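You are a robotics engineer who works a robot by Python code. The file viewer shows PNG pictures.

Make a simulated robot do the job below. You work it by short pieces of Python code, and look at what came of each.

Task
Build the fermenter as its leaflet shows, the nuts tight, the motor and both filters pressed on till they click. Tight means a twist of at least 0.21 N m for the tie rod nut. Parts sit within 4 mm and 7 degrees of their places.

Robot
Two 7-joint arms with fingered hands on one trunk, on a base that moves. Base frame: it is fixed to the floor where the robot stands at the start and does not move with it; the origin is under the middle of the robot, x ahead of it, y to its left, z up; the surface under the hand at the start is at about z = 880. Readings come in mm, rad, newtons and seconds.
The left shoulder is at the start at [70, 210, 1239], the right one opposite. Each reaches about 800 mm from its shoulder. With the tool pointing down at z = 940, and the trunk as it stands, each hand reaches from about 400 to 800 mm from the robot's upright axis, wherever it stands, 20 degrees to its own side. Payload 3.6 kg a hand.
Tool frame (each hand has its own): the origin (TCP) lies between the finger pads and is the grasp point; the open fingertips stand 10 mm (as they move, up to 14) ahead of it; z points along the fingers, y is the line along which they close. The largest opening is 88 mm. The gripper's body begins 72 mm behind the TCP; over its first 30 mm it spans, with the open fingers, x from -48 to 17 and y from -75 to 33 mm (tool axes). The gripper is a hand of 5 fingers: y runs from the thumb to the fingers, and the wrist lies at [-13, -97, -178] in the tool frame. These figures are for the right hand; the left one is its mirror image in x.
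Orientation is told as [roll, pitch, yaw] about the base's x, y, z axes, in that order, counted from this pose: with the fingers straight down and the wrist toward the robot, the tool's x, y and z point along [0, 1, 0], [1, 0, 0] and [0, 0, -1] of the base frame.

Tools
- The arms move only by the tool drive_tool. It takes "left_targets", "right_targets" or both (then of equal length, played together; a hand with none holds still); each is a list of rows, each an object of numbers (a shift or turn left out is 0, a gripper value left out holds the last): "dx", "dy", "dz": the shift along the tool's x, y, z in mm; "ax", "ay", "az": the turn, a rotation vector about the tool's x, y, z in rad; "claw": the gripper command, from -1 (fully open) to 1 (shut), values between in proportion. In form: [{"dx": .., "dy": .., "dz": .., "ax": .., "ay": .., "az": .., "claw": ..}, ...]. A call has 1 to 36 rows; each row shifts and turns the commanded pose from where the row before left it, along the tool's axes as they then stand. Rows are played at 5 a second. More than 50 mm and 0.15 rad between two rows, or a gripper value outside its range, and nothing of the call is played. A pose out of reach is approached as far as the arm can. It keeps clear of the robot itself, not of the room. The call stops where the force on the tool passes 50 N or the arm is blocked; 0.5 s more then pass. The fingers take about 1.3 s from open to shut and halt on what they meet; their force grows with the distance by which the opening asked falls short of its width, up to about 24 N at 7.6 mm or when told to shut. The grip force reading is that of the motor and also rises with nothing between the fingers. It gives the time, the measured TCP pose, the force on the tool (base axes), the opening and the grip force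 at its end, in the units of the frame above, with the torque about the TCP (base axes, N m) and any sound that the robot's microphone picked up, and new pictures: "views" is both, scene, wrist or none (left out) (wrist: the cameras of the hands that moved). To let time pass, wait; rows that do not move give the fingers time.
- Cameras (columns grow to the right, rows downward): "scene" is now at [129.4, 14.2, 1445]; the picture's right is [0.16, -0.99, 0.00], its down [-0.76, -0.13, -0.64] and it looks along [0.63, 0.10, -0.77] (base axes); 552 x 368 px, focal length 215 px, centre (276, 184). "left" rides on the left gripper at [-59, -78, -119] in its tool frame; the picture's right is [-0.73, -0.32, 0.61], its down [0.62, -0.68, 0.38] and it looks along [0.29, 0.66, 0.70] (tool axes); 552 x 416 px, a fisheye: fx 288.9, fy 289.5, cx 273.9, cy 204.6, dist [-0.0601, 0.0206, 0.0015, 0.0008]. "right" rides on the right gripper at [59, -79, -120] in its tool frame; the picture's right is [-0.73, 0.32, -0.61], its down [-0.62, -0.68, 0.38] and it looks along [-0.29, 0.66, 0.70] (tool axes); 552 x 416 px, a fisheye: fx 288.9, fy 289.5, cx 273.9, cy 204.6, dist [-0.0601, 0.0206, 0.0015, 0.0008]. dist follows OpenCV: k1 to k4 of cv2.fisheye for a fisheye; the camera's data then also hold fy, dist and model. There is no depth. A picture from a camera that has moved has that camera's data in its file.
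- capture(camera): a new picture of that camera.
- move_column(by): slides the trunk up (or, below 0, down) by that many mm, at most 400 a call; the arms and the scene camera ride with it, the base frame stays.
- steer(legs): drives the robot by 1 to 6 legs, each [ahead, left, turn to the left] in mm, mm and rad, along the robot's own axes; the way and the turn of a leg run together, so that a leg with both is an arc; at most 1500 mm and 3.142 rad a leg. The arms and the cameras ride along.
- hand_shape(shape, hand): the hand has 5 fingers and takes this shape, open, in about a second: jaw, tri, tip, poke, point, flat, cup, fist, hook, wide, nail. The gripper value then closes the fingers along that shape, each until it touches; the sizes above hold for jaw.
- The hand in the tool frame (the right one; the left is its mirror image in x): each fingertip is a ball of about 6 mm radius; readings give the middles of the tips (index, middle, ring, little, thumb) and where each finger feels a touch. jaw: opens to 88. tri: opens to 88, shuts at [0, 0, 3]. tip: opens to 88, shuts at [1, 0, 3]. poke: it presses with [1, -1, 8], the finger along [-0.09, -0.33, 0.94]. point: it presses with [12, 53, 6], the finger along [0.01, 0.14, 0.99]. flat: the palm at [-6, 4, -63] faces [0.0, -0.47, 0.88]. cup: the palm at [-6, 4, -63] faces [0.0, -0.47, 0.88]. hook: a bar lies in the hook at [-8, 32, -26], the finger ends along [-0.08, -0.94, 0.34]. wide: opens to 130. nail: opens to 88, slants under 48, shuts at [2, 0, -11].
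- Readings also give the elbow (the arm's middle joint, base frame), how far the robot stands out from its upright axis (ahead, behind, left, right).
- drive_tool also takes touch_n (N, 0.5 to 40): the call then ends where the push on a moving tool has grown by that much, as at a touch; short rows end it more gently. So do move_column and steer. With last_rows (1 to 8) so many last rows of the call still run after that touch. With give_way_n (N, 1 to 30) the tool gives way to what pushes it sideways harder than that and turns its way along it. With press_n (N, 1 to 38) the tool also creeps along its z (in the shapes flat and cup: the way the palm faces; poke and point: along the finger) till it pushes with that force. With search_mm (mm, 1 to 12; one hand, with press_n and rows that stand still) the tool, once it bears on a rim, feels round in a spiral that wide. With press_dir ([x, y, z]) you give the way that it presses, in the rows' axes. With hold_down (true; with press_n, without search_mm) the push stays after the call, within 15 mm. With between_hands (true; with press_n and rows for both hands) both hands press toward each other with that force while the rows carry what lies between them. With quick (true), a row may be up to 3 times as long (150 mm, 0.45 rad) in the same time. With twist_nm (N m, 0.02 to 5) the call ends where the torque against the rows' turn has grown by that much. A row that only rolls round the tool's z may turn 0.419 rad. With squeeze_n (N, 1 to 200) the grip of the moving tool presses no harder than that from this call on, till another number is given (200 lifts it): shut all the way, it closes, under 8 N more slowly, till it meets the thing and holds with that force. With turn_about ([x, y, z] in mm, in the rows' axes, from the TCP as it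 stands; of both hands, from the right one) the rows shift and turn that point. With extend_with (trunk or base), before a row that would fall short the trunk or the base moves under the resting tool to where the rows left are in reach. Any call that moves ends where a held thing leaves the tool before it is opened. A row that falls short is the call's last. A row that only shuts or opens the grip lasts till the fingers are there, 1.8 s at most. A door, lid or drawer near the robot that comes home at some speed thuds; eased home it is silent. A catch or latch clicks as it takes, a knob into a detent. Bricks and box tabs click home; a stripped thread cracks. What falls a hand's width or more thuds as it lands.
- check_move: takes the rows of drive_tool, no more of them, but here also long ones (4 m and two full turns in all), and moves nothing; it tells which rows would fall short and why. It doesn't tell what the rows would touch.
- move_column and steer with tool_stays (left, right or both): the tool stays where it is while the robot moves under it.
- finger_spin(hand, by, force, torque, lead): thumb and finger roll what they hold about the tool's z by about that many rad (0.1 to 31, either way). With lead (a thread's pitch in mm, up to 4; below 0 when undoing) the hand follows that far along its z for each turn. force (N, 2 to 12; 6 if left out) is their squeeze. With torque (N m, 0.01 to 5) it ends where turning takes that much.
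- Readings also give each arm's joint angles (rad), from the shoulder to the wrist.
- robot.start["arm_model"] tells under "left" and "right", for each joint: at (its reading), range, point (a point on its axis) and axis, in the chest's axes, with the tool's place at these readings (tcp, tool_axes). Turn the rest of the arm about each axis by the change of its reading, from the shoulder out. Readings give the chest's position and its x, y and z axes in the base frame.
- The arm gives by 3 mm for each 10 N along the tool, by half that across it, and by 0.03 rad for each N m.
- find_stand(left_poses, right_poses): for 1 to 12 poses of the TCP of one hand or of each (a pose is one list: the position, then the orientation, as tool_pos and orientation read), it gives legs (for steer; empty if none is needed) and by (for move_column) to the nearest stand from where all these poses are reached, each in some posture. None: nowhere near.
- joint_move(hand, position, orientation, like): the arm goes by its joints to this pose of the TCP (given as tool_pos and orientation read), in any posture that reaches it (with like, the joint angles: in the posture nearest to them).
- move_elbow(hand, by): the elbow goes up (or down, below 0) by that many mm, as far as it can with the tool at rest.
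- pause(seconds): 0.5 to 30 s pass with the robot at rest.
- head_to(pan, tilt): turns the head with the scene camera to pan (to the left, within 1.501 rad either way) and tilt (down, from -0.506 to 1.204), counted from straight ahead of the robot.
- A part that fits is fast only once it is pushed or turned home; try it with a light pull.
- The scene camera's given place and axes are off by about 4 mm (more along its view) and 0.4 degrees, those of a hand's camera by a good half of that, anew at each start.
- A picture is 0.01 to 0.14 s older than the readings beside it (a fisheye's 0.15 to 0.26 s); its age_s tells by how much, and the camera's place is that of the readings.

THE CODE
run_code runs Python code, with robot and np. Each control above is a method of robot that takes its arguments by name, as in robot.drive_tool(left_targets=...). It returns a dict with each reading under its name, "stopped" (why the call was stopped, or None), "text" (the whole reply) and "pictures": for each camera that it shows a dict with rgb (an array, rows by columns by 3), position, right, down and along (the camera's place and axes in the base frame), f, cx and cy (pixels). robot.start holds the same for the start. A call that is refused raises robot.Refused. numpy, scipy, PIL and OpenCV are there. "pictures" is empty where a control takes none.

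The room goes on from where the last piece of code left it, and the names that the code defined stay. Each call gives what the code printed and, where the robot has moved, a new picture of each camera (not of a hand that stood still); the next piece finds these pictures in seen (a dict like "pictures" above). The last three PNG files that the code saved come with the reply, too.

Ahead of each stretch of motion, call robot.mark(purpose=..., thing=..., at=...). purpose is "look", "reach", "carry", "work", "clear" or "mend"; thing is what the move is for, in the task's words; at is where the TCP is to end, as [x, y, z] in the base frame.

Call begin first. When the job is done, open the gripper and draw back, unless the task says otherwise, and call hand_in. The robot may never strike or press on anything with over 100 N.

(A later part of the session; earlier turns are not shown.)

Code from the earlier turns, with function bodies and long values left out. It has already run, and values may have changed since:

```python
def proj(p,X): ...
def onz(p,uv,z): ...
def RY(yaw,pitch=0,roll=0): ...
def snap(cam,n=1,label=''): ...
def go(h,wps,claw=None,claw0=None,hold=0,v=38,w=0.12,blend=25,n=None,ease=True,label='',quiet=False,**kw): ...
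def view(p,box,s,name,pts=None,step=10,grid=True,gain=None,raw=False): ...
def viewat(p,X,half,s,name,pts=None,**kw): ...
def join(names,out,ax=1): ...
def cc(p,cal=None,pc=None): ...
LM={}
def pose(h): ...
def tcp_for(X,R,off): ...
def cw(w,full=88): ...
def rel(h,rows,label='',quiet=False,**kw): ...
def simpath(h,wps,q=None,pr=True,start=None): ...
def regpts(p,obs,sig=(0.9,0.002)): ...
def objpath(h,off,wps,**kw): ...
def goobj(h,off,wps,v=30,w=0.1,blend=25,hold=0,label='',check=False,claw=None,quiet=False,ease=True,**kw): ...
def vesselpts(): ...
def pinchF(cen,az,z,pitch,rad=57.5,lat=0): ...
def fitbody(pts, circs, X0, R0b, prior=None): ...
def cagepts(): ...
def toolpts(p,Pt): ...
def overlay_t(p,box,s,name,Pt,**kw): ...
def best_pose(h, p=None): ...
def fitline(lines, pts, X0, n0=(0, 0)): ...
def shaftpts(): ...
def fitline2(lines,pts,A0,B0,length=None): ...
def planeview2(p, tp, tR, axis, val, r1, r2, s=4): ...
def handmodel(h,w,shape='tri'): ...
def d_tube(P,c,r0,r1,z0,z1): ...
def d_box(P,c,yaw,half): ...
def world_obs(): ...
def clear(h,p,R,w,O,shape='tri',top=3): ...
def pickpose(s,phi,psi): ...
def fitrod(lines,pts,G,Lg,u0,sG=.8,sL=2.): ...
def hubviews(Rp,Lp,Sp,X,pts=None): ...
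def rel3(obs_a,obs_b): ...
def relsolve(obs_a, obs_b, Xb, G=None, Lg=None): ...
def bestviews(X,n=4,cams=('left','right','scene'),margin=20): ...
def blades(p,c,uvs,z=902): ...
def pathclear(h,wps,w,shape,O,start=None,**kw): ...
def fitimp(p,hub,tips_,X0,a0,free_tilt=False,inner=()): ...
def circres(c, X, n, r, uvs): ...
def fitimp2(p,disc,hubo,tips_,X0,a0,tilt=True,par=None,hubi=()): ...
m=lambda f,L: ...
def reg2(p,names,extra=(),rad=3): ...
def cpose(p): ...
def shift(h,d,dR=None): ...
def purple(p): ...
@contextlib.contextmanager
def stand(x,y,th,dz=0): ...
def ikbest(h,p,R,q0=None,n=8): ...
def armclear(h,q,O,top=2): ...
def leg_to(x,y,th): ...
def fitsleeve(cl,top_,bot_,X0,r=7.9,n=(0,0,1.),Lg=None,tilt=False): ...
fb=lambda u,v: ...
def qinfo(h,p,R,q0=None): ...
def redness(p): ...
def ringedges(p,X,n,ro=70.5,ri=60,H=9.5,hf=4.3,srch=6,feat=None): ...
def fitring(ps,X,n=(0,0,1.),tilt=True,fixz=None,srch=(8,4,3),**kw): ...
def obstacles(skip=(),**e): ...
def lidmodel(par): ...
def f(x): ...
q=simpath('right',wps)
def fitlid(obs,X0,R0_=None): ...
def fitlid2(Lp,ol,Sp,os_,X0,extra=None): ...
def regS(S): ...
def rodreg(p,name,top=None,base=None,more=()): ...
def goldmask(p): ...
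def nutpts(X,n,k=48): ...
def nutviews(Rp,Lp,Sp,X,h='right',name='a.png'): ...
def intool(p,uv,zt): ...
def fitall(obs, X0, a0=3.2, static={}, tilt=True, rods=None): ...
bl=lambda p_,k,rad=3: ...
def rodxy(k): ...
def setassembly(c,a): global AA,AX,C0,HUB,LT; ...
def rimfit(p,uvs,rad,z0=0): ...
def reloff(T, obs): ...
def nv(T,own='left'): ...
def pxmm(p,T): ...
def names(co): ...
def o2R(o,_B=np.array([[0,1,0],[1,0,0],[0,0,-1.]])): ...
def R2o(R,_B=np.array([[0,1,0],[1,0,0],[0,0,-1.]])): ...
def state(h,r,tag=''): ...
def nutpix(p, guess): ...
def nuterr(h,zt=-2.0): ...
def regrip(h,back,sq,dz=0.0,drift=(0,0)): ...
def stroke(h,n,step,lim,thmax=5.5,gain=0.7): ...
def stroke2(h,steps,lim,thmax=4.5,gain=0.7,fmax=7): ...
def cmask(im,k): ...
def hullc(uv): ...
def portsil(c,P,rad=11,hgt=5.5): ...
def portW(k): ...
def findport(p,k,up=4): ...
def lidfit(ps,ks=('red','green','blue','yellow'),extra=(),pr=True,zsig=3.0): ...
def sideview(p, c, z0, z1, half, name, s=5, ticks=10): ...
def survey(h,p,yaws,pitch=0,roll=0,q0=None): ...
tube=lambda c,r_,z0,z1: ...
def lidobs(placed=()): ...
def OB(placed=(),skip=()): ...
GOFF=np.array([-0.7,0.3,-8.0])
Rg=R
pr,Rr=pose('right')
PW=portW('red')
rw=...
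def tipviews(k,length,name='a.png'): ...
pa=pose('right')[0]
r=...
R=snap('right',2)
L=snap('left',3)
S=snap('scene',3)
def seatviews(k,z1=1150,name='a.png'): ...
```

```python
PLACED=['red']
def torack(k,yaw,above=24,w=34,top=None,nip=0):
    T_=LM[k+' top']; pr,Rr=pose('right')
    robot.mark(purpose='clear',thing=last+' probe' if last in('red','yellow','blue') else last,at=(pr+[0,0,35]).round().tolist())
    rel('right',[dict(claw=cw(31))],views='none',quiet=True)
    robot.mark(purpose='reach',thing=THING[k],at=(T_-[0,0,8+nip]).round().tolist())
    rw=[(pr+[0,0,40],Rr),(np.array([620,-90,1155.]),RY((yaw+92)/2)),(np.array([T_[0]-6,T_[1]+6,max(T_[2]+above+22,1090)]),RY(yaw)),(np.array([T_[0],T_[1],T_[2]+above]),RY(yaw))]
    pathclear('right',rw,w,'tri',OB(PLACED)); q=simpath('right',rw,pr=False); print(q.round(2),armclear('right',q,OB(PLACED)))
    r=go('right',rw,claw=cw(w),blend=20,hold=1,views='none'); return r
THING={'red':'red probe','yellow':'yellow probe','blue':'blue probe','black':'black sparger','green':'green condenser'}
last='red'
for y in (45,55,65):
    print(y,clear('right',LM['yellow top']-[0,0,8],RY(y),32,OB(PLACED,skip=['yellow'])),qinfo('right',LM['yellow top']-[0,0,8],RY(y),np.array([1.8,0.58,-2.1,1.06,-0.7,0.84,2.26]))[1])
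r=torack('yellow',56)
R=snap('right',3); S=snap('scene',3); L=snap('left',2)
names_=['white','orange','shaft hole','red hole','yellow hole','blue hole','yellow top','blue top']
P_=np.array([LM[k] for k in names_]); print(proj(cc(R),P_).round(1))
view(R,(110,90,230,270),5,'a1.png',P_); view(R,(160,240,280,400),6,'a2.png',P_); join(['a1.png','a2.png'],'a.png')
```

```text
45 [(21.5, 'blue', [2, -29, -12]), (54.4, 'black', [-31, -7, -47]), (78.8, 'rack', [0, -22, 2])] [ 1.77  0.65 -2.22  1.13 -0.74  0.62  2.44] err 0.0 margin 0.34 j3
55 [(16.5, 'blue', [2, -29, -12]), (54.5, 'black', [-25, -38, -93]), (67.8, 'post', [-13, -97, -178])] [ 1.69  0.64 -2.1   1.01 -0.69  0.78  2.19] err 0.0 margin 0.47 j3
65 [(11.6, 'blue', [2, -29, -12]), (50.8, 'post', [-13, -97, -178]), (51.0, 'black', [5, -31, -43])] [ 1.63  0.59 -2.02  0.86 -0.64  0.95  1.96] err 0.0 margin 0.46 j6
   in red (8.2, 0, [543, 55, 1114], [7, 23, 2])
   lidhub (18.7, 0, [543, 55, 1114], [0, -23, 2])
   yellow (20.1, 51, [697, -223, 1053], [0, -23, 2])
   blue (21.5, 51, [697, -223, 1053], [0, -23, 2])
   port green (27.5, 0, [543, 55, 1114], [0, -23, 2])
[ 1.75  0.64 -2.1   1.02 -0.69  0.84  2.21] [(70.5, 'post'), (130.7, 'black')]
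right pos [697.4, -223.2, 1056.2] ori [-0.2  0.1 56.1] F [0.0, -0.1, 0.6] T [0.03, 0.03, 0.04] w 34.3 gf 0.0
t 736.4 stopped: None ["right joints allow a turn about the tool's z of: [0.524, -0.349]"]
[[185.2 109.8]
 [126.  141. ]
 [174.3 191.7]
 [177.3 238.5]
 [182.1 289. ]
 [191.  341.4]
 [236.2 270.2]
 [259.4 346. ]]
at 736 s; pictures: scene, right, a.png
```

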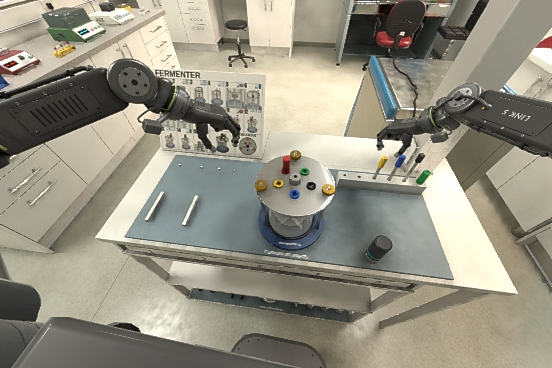

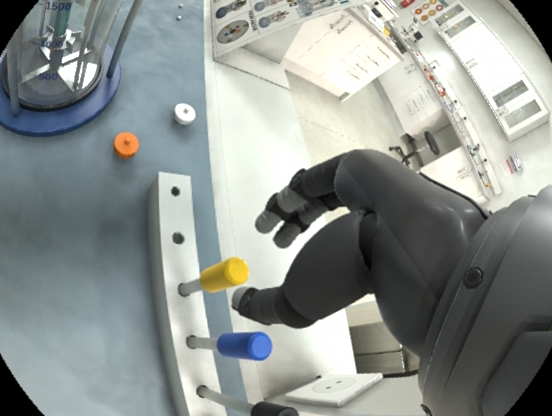

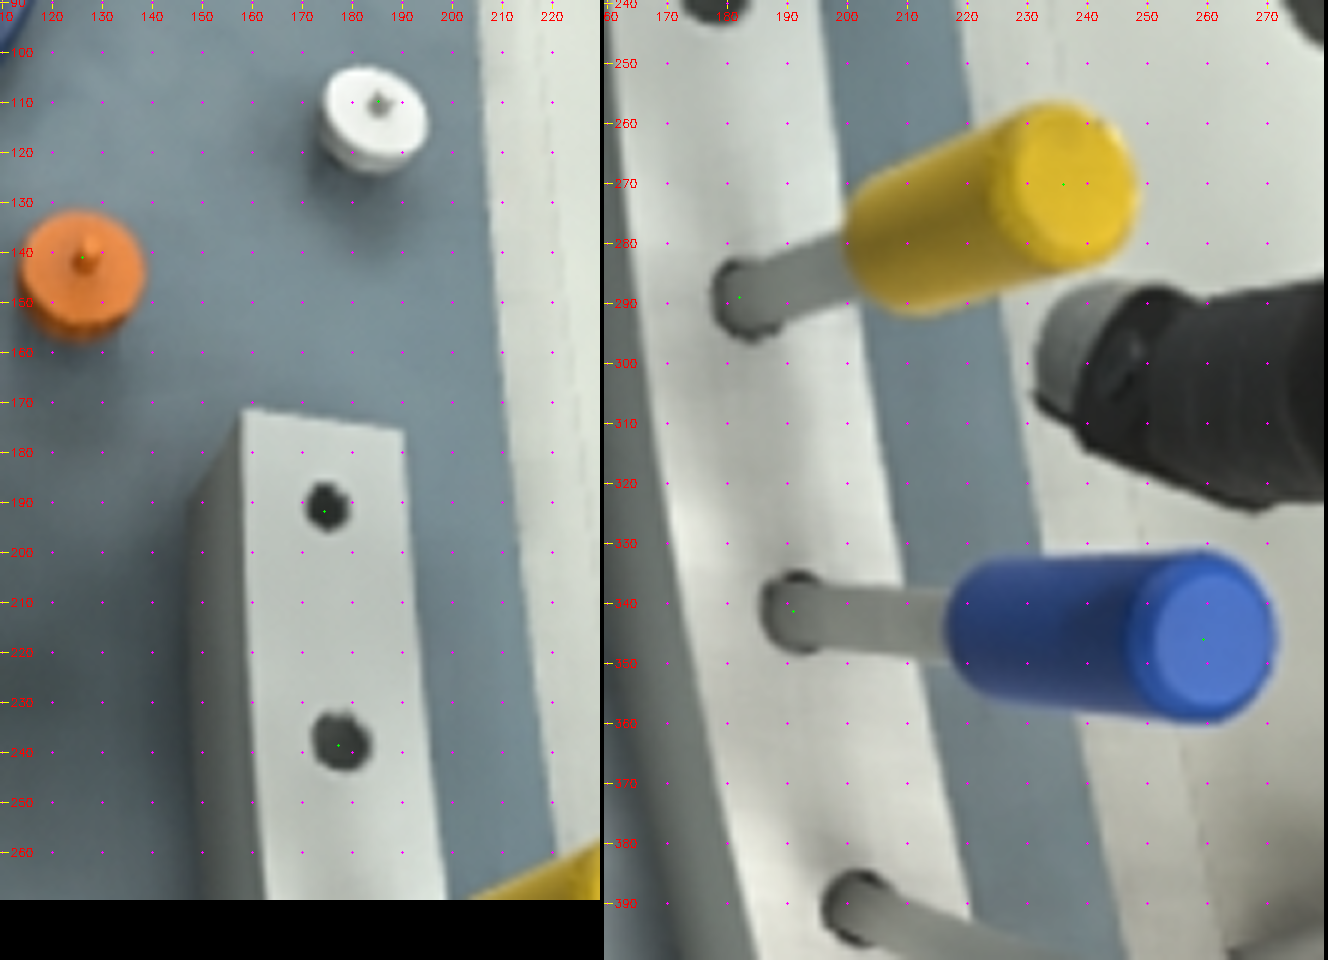

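```python
regpts(R,[(LM['white'],(185.6,109.0)),(LM['orange'],(127,140)),(LM['shaft hole'],(175,191)),(LM['red hole'],(177.8,237.8)),(LM['yellow hole'],(183.3,289.3)),(LM['blue hole'],(191.8,341.6)),(LM['yellow top'],(237.4,270.3)),(LM['blue top'],(260.8,346))],sig=(2.5,0.003))
def downto(k,uv,ztop,goff=GOFF,w=31):
    global R
    pc,Rc=cpose(R); top=onz(cc(R),uv,ztop); tg=tcp_for(top,Rc,goff); d=tg-pc; print(pc,top,d)
    r=go('right',[shift('right',[d[0],d[1],-12]),shift('right',d)],claw=cw(w),v=14,hold=1,views='none')
    R=snap('right',2); pc,Rc=cpose(R); view(R,(206,205,316,315),8,'a.png',np.array([pc+Rc@goff])); print(pc, proj(cc(R),pc+Rc@goff))
downto('yellow',(237.4,270.3),LM['yellow top'][2])
```

```text
reg right [-0.83  0.19  0.93] [-0.06 -0.05 -0.04] res [ 0.3  0.1 -0.5  0.3  0.   0.2  0.2  0.3 -0.4 -0.5 -0.1 -0.2  0.1 -0.3  0.1  0.2]
[ 697.76 -223.83 1055.49] [ 697.39 -223.45 1028.84] [ -1.1    0.46 -34.66]
right pos [697.0, -223.2, 1020.5] ori [-0.2  0.1 56.1] F [-0.8, -0.9, 0.4] T [0.0, -0.01, 0.01] w 31.8 gf 0.0
t 737.5 stopped: None ["right joints allow a turn about the tool's z of: [0.524, -0.349]"]
[ 696.04 -224.61 1022.85] [[273.71 257.72]]
at 737 s; pictures: scene, right, a.png
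```

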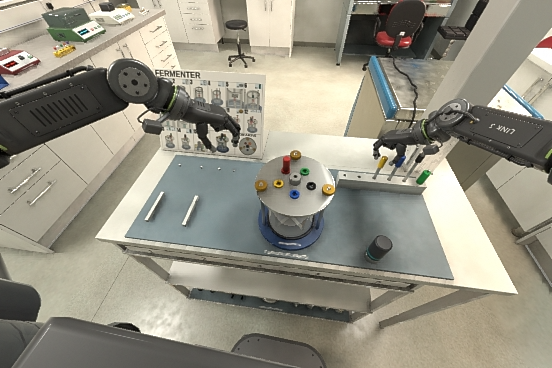

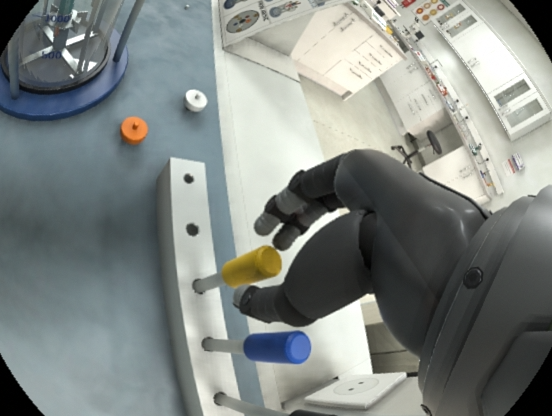

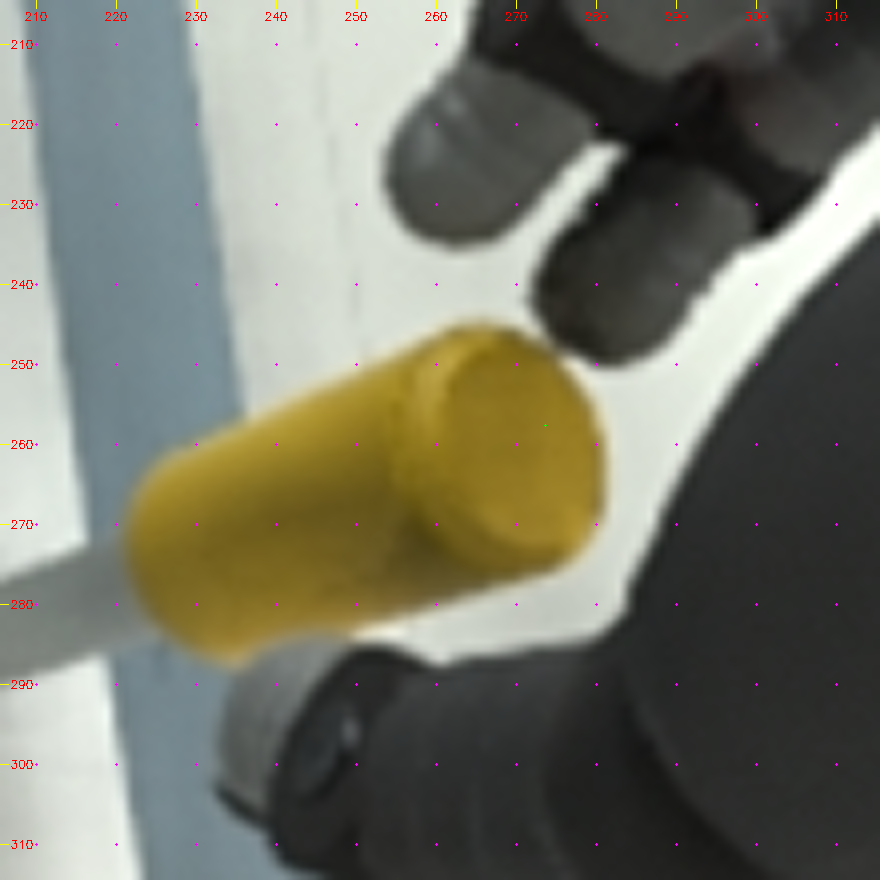

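```python
r=rel('right',[dict(dy=-1.0,dx=0.3,dz=0.8,claw=cw(27)),dict(claw=1)],squeeze_n=10,views='none',quiet=True); state('right',r,'closed'); print(r.get('right_touch'))
assert 10<r['right_grip_width']<19
PW=portW('yellow'); robot.mark(purpose='carry',thing='yellow probe',at=[496,67,1111])
pr,Rr=pose('right')
rw=[(pr+[0,0,70],Rr),(np.array([655,-165,1215.]),RY(66)),(np.array([535,10,1250.]),RY(90)),(np.array([PW[0],PW[1],1245.]),RY(97)),(np.array([PW[0],PW[1],1230.]),RY(97))]
q=simpath('right',rw,pr=False); print(q.round(2))
r=go('right',rw,v=32,blend=14,hold=2,views='none')
R=snap('right',3); L=snap('left',3); S=snap('scene',3); tipviews('yellow',132); print(cpose(R)[0])
```

```text
closed yaw 56.1 p [ 695.1 -223.3 1019.2] Ftool [0.3 0.2 0.7] Tz 0.01 w 8.8 idx [7.8 3.8 3.8] mid [-8.5 14.6  3.4] th [ -0.1 -13.9   3.1] 
[None, None, None, None, [-1.9, -8.1, 3.6]]
Traceback (most recent call last):
  File "code261", line 2, in <module>
    assert 10<r['right_grip_width']<19
           ^^^^^^^^^^^^^^^^^^^^^^^^^^^
AssertionError
at 739 s; pictures: scene, right
```

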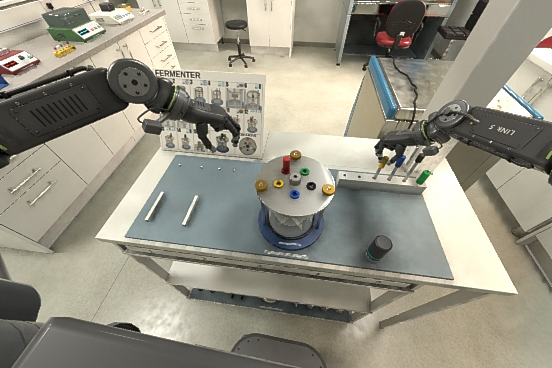

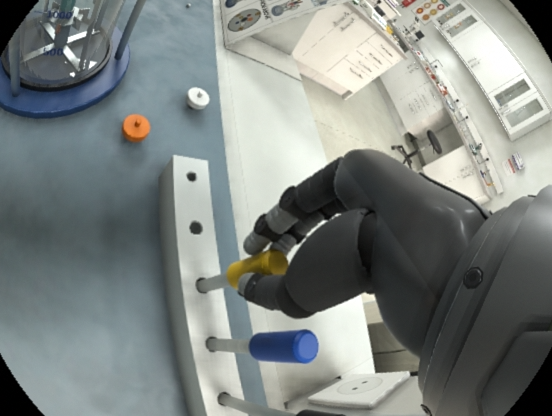

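```python
R=snap('right',2); pc,Rc=cpose(R); view(R,(206,205,316,315),8,'a.png',np.array([pc+Rc@GOFF])); print(pc,r['right_gripper_force'])
```

```text
[ 695.27 -225.14 1021.66] 4.6
at 739 s; pictures: a.png
```

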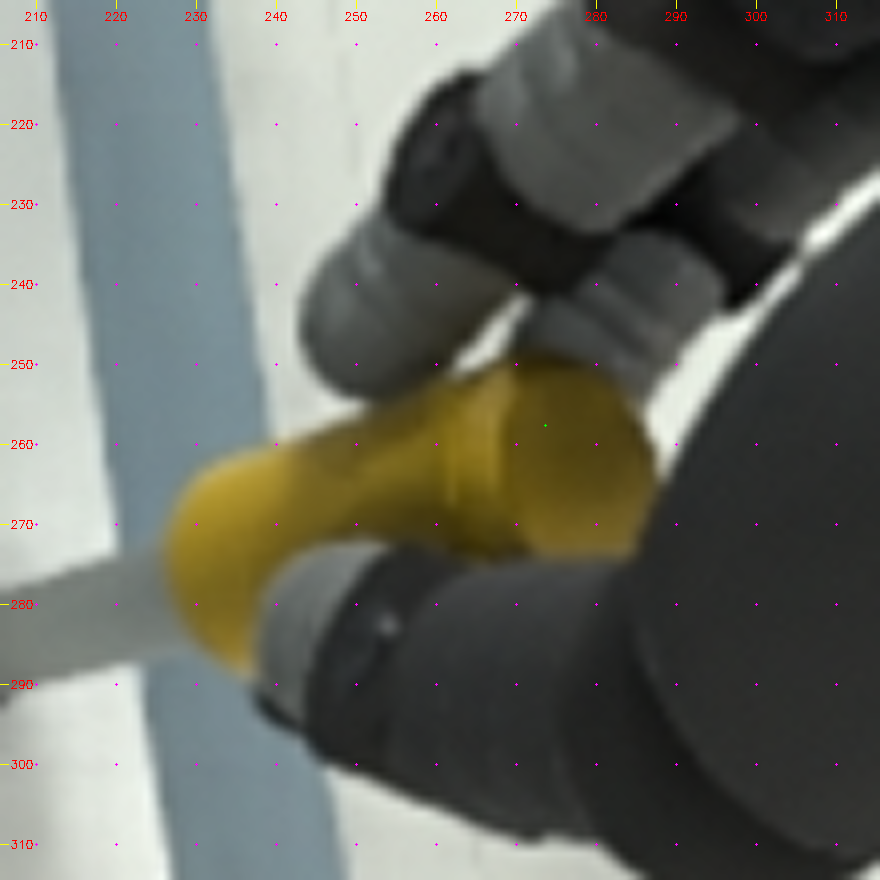

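```python
robot.mark(purpose='mend',thing='yellow probe',at=[697,-224,1020])
r=rel('right',[dict(claw=cw(26)),dict(dx=-2.2),dict()],views='none',quiet=True); state('right',r,'open')
R=snap('right',2); pc,Rc=cpose(R); view(R,(206,205,316,315),8,'a.png',np.array([pc+Rc@GOFF])); print(pc)
```

```text
open yaw 56.1 p [ 696.8 -223.8 1019.7] Ftool [-0.4  0.4 -0.2] Tz 0.01 w 25.9 idx [ 6.8 19.1  3.8] mid [-8.3 19.3  3.2] th [ -0.2 -20.2   1.5] 
[ 696.55 -225.6  1020.83]
at 741 s; pictures: scene, right, a.png
```

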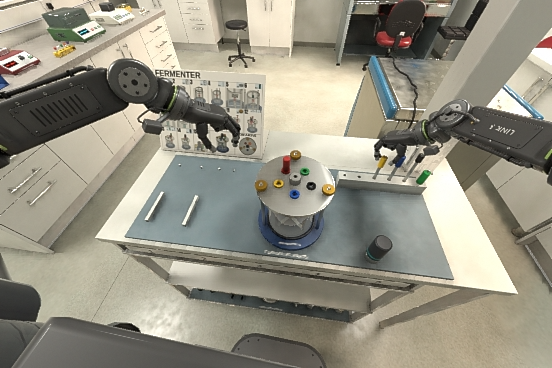

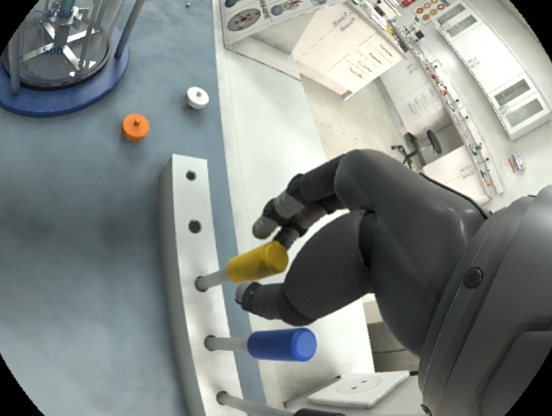

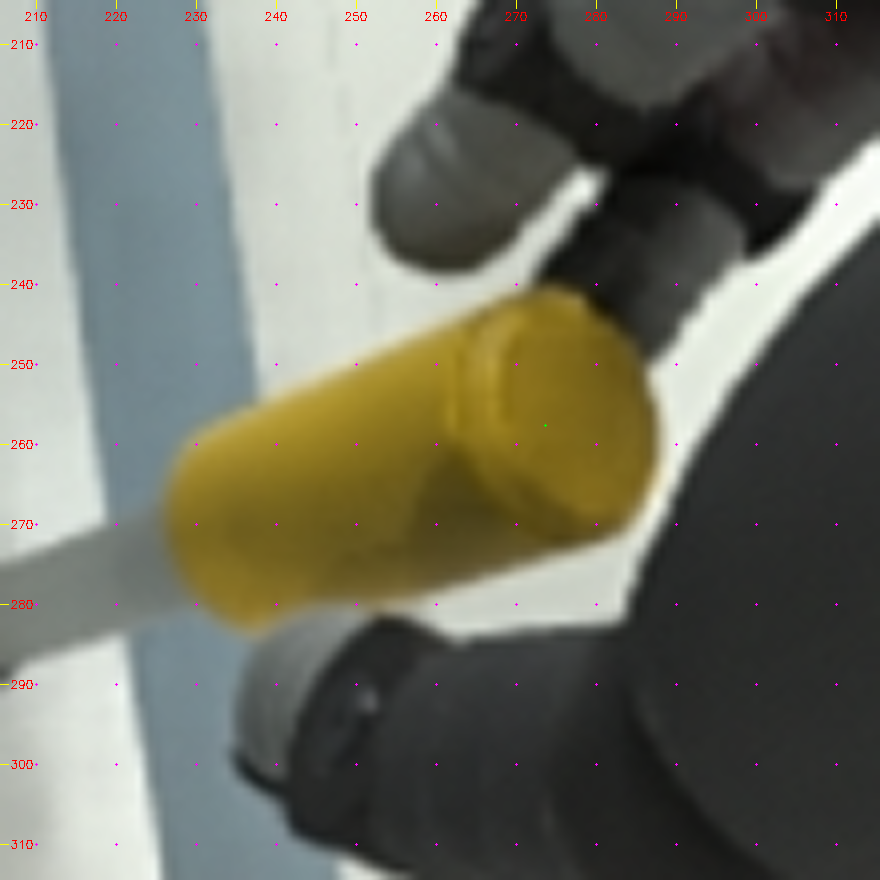

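```python
r=rel('right',[dict(dx=-2.0,dy=2.0,claw=cw(25)),dict(claw=1),dict()],squeeze_n=10,views='none',quiet=True); state('right',r,'closed'); print(r.get('right_touch'),r['right_gripper_force'])
R=snap('right',2); pc,Rc=cpose(R); view(R,(206,205,316,315),8,'a.png',np.array([pc+Rc@GOFF])); print(pc)
```

```text
closed yaw 56.1 p [ 699.  -224.2 1019.5] Ftool [ 0.4 -0.  -0.1] Tz 0.01 w 10.3 idx [ 8.2 10.3  3.5] mid [-7.3  8.6  1.9] th [ -0.1 -15.5   1.6] 
[[5.6, 6.4, 3.5], [-4.8, 5.0, 2.5], None, None, [-0.4, -10.0, 1.8]] 7.0
[ 698.79 -225.28 1021.31]
at 742 s; pictures: scene, right, a.png
```

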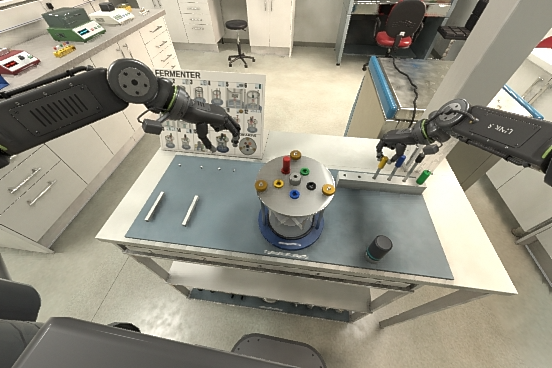

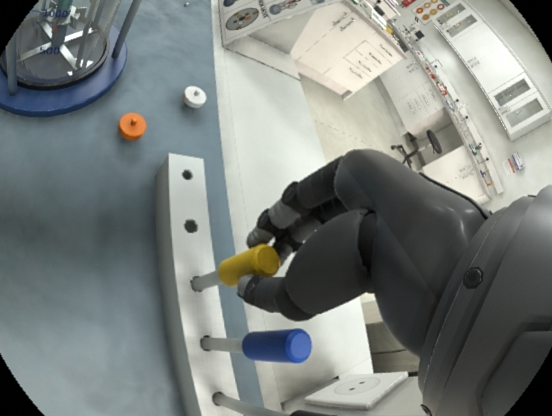

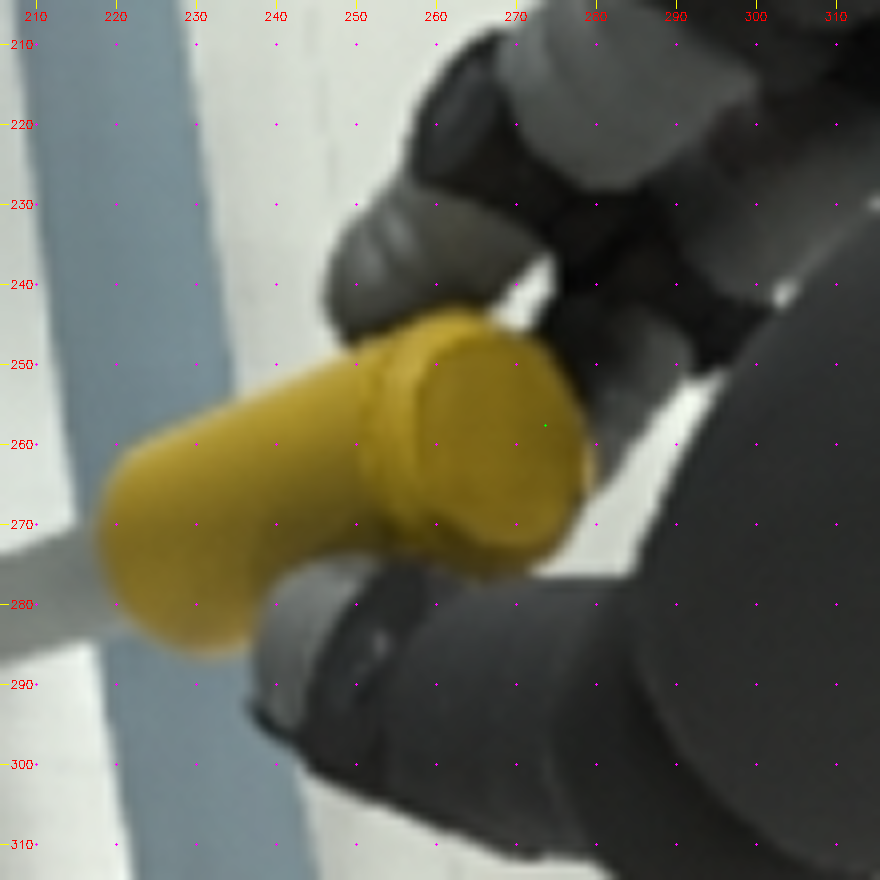

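```python
PW=portW('yellow'); robot.mark(purpose='carry',thing='yellow probe',at=[496,67,1111])
pr,Rr=pose('right')
rw=[(pr+[0,0,70],Rr),(np.array([655,-165,1215.]),RY(66)),(np.array([535,10,1252.]),RY(90)),(np.array([PW[0],PW[1],1247.]),RY(97)),(np.array([PW[0],PW[1],1231.]),RY(97))]
q=simpath('right',rw,pr=False); print(q.round(2))
r=go('right',rw,v=32,blend=14,hold=2,views='none')
R=snap('right',3); L=snap('left',3); S=snap('scene',3); tipviews('yellow',132); print(cpose(R)[0])
sideview(L,PW,1070,1250,24,'b1.png'); sideview(S,PW,1070,1250,24,'b2.png'); join(['b1.png','b2.png'],'b.png')
```

```text
[ 2.13  0.34 -1.88  1.56 -0.64  0.96  2.44]
right pos [497.9, 66.2, 1234.2] ori [ 0.1  0.2 96.8] F [0.1, -0.5, 0.1] T [-0.02, 0.02, 0.0] w 10.3 gf 7.4
t 747.2 stopped: None ["right joints allow a turn about the tool's z of: [0.873, -0.524]"]
[ 498.4    65.34 1233.85]
at 747 s; pictures: scene, right, a.png, b.png
```

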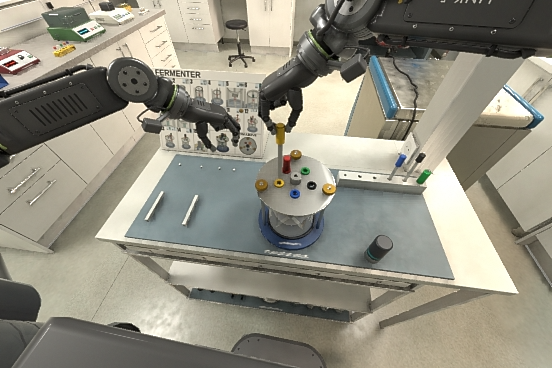

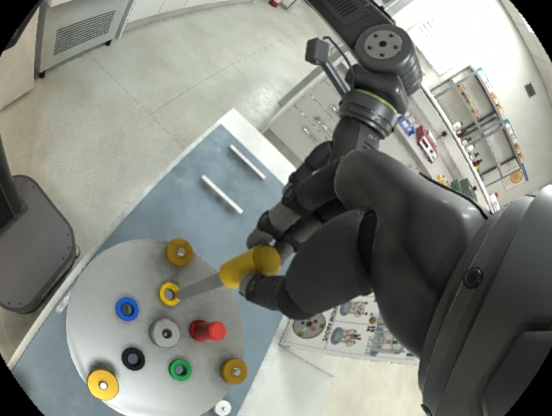

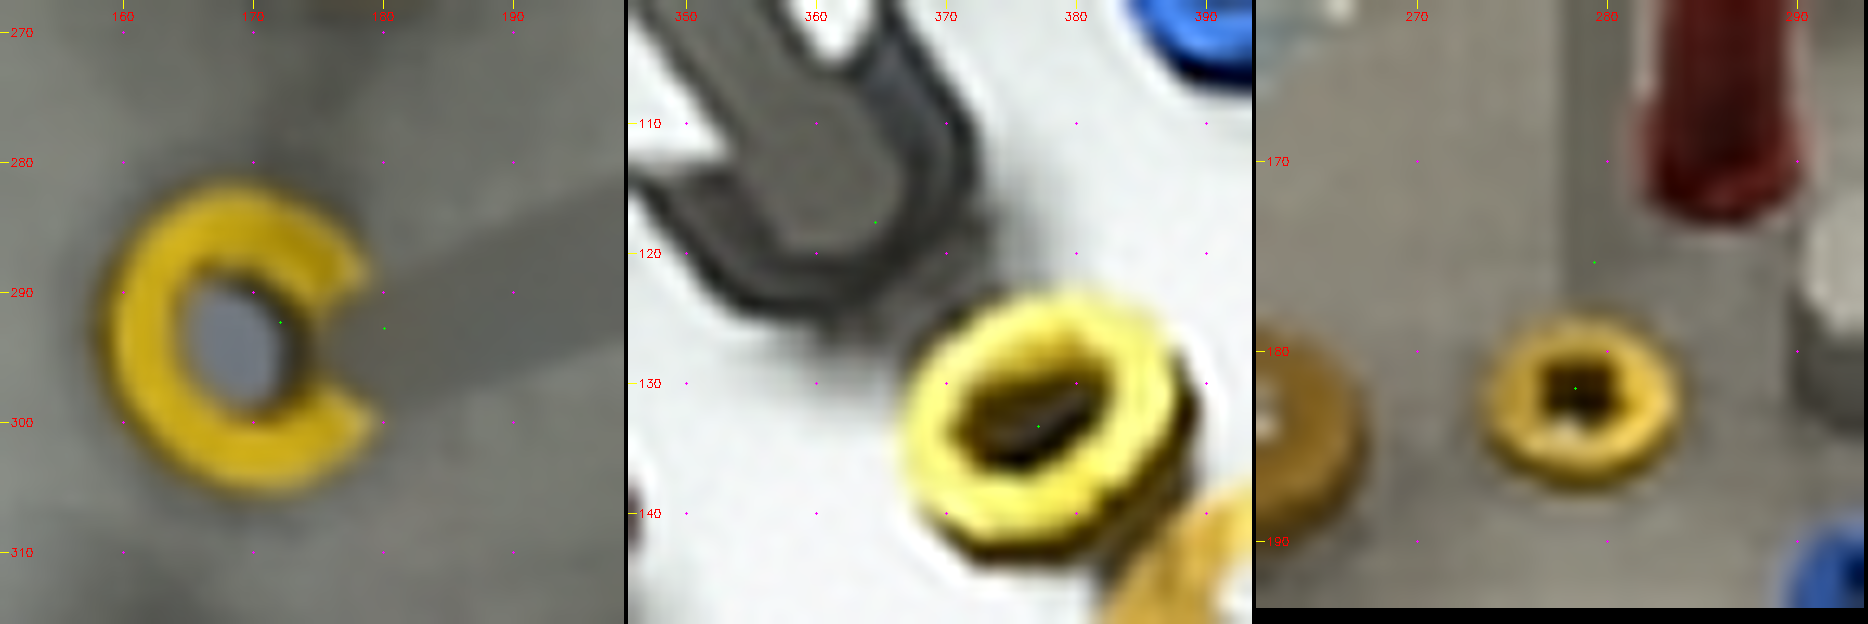

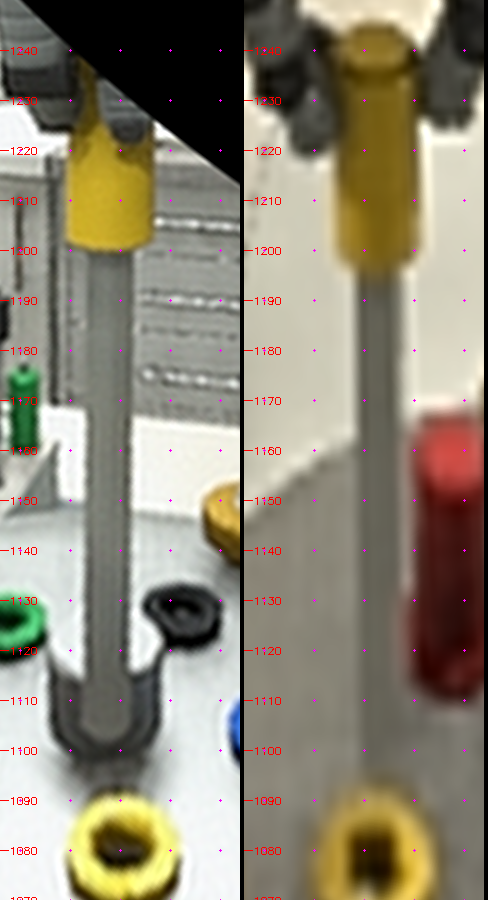

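```python
d=reloff(PW,[(R,(169.7,293.7),(179.3,294.3)),(L,(377,131.6),(361.5,115.8)),(S,(278.6,182.0),(279.6,175.3))])
assert np.abs(d[:2]).max()<7
pa=pose('right')[0]
r=go('right',[shift('right',[-d[0],-d[1],-8]),shift('right',[-d[0],-d[1],-(d[2]+101+4)])],v=5,blend=4,ease=False,touch_n=3,views='none')
print(pose('right')[0]-pa)
R=snap('right',2); L=snap('left',3); S=snap('scene',3); seatviews('yellow')
```

```text
offset [ 3.9  -1.32 22.48] res [ 0.3  1.   2.5  0.1 -0.2 -2.9]
right pos [493.6, 67.1, 1111.1] ori [ 0.   0.2 96.8] F [0.2, -0.4, -0.1] T [0.03, -0.02, -0.01] w 10.5 gf 8.2
t 753.1 stopped: stopped in row 26 (right hand): the force on the tool changed by as much as was asked; the commanded pose now lies on the row's line, as far along as the tool got ["right joints allow a turn about the tool's z of: [0.698, -0.873]", "stopped in row 26 (right hand): the force on the tool changed by as much as was asked; the commanded pose now lies on the row's line, as far along as the tool got"]
[  -4.3    0.9 -123.1]
at 753 s; pictures: scene, right, a.png
```

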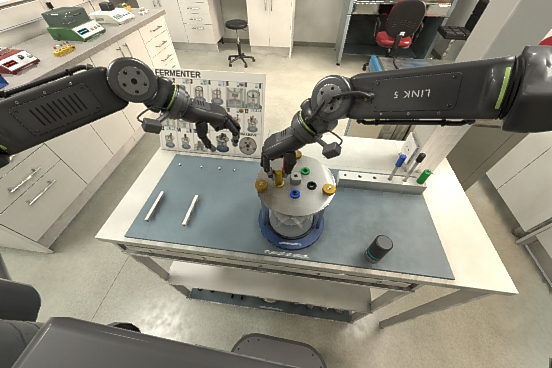

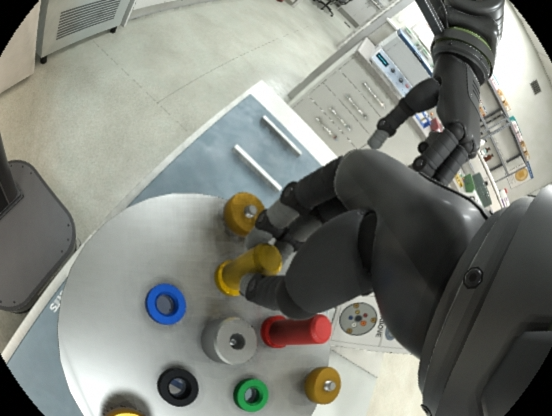

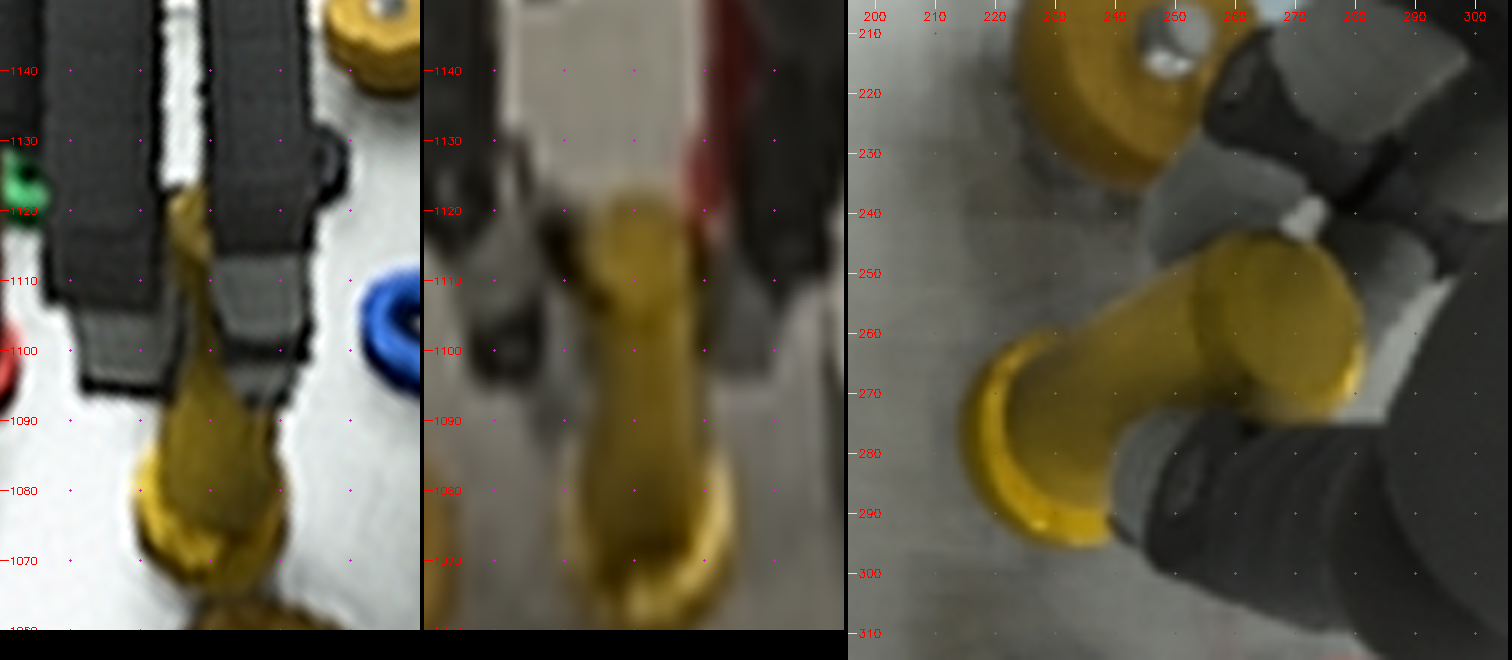

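```python
PLACED=['red','yellow']; last='yellow'
for y in (40,50,60):
    print(y,clear('right',LM['blue top']-[0,0,8],RY(y),32,OB(PLACED,skip=['blue'])),qinfo('right',LM['blue top']-[0,0,8],RY(y),np.array([1.8,0.58,-2.1,1.06,-0.7,0.84,2.26]))[1])
r=torack('blue',48,above=26)
R=snap('right',3); S=snap('scene',3); L=snap('left',2)
names_=['white','orange','shaft hole','red hole','yellow hole','blue hole','black hole','blue top','black top']
P_=np.array([LM[k] for k in names_]); print(proj(cc(R),P_).round(1))
view(R,(110,70,230,250),5,'a1.png',P_); view(R,(160,220,290,380),6,'a2.png',P_); join(['a1.png','a2.png'],'a.png')
sideview(L,portW('yellow'),1060,1150,60,'b1.png',s=6); sideview(S,portW('yellow'),1060,1150,60,'b2.png',s=6); join(['b1.png','b2.png'],'b.png')
```

```text
40 [(15.2, 'black', [-22, -5, -37]), (59.7, 'post', [-34, 2, -80]), (76.8, 'green', [0, -22, 2])] [ 1.79  0.72 -2.23  1.1  -0.74  0.65  2.45] err 0.0 margin 0.34 j3
50 [(17.1, 'black', [2, -29, -12]), (58.9, 'post', [-31, -17, -90]), (73.9, 'green', [0, -22, 2])] [ 1.71  0.7  -2.11  0.97 -0.68  0.81  2.19] err 0.0 margin 0.46 j3
60 [(12.1, 'black', [2, -29, -12]), (46.8, 'post', [-13, -97, -178]), (71.4, 'green', [0, -22, 2])] [ 1.65  0.65 -2.03  0.81 -0.63  0.99  1.96] err 0.0 margin 0.43 j6
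   in yellow (7.7, 0, [493, 67, 1115], [0, -23, 2])
   nut left (13.9, 0, [493, 67, 1115], [7, 23, 2])
   lidhub (14.4, 0, [493, 67, 1115], [0, -23, 2])
   rod left top (17.0, 0, [493, 67, 1115], [7, 23, 2])
   black (20.1, 60, [701, -271, 1064], [0, -23, 2])
[ 1.8   0.71 -2.15  1.02 -0.7   0.82  2.28] [(69.1, 'post'), (145.7, 'black')]
right pos [701.3, -269.6, 1062.8] ori [ 0.3 -0.3 48.2] F [0.5, -0.8, 0.1] T [0.02, 0.02, 0.01] w 33.5 gf 0.0
t 758.9 stopped: None ["right joints allow a turn about the tool's z of: [0.349, -0.349]"]
[[159.7  83.9]
 [106.9 116.1]
 [154.8 154.5]
 [160.6 195.9]
 [168.6 242.1]
 [181.1 292.2]
 [196.4 342.2]
 [239.5 270.7]
 [279.6 343.8]]
at 759 s; pictures: scene, right, a.png, b.png
```

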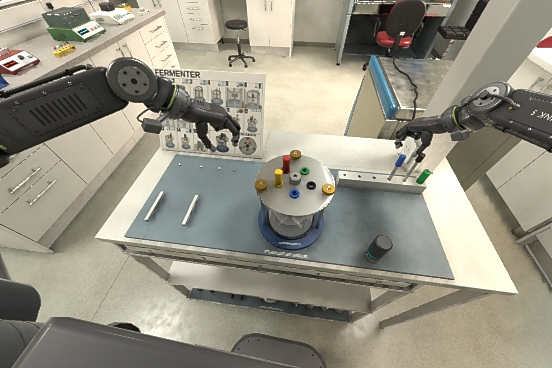

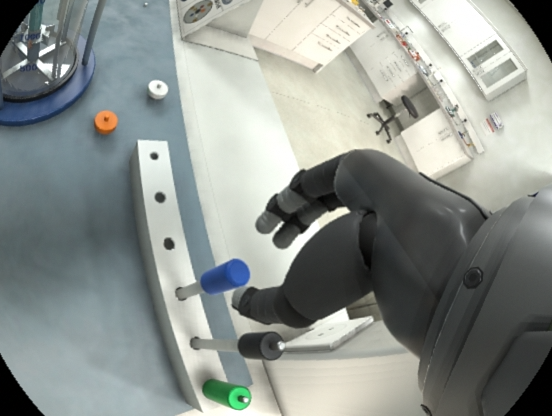

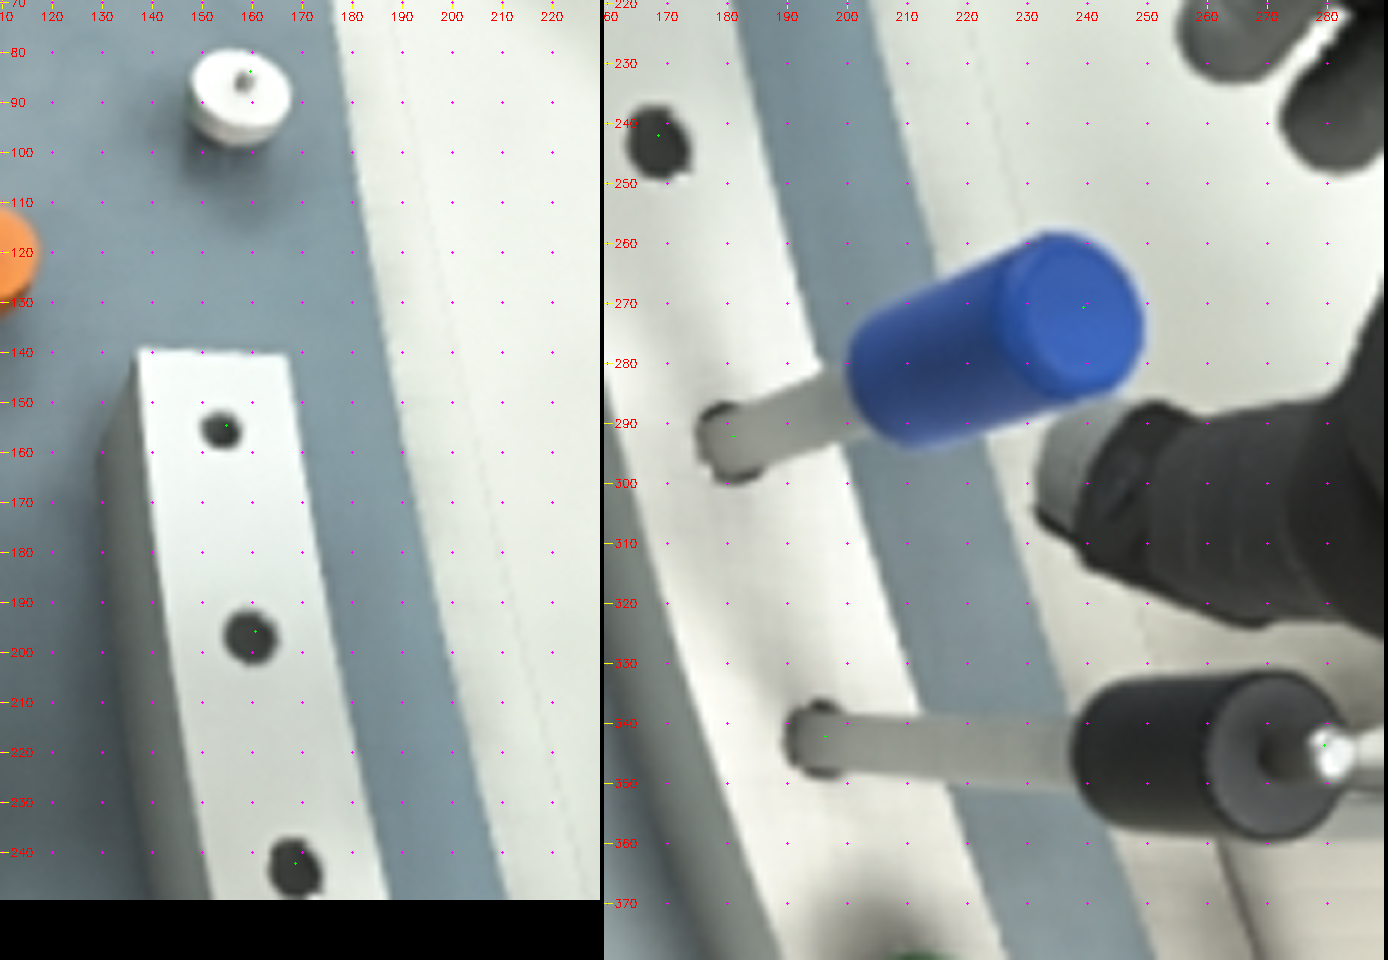

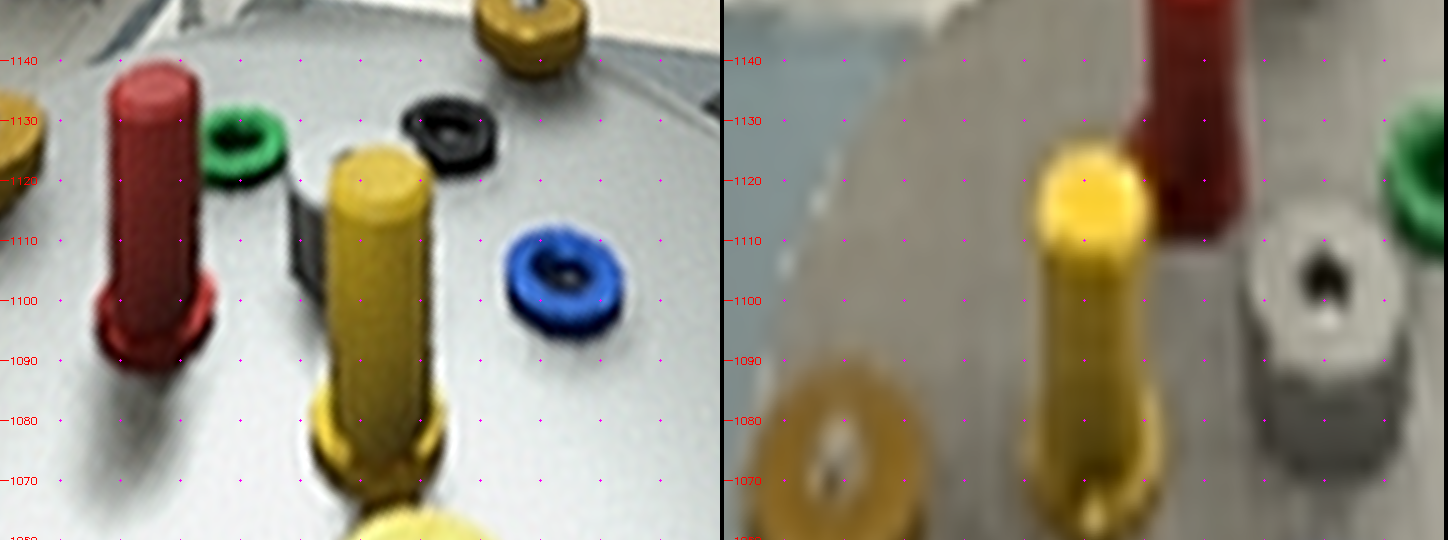

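```python
regpts(R,[(LM['white'],(158.8,84.8)),(LM['shaft hole'],(153.9,155.6)),(LM['red hole'],(159.7,197.1)),(LM['yellow hole'],(168.6,243.2)),(LM['blue hole'],(180.7,293.3)),(LM['black hole'],(195.7,342.7)),(LM['blue top'],(238.5,272))],sig=(2.5,0.003))
GOFF=intool(R,(271,258.3),-8.0); print(GOFF)
downto('blue',(238.5,272),LM['blue top'][2],GOFF)
```

```text
reg right [ 0.58 -0.93 -0.5 ] [0.   0.06 0.07] res [ 0.1 -0.   0.2  0.1  0.2 -0.1 -0.6 -0.  -0.1 -0.2  0.2  0.2 -0.1  0. ]
[ 0.64 -1.03 -8.  ]
[ 701.48 -270.75 1063.94] [ 701.1  -271.21 1037.92] [  0.73  -0.07 -34.02]
right pos [704.5, -269.8, 1028.8] ori [ 0.3 -0.3 48.2] F [0.0, -0.5, 0.8] T [0.02, 0.02, -0.01] w 31.2 gf 0.1
t 760.2 stopped: None ["right joints allow a turn about the tool's z of: [0.349, -0.349]"]
[ 703.39 -270.09 1030.25] [[271.  258.3]]
at 760 s; pictures: scene, right, a.png
```

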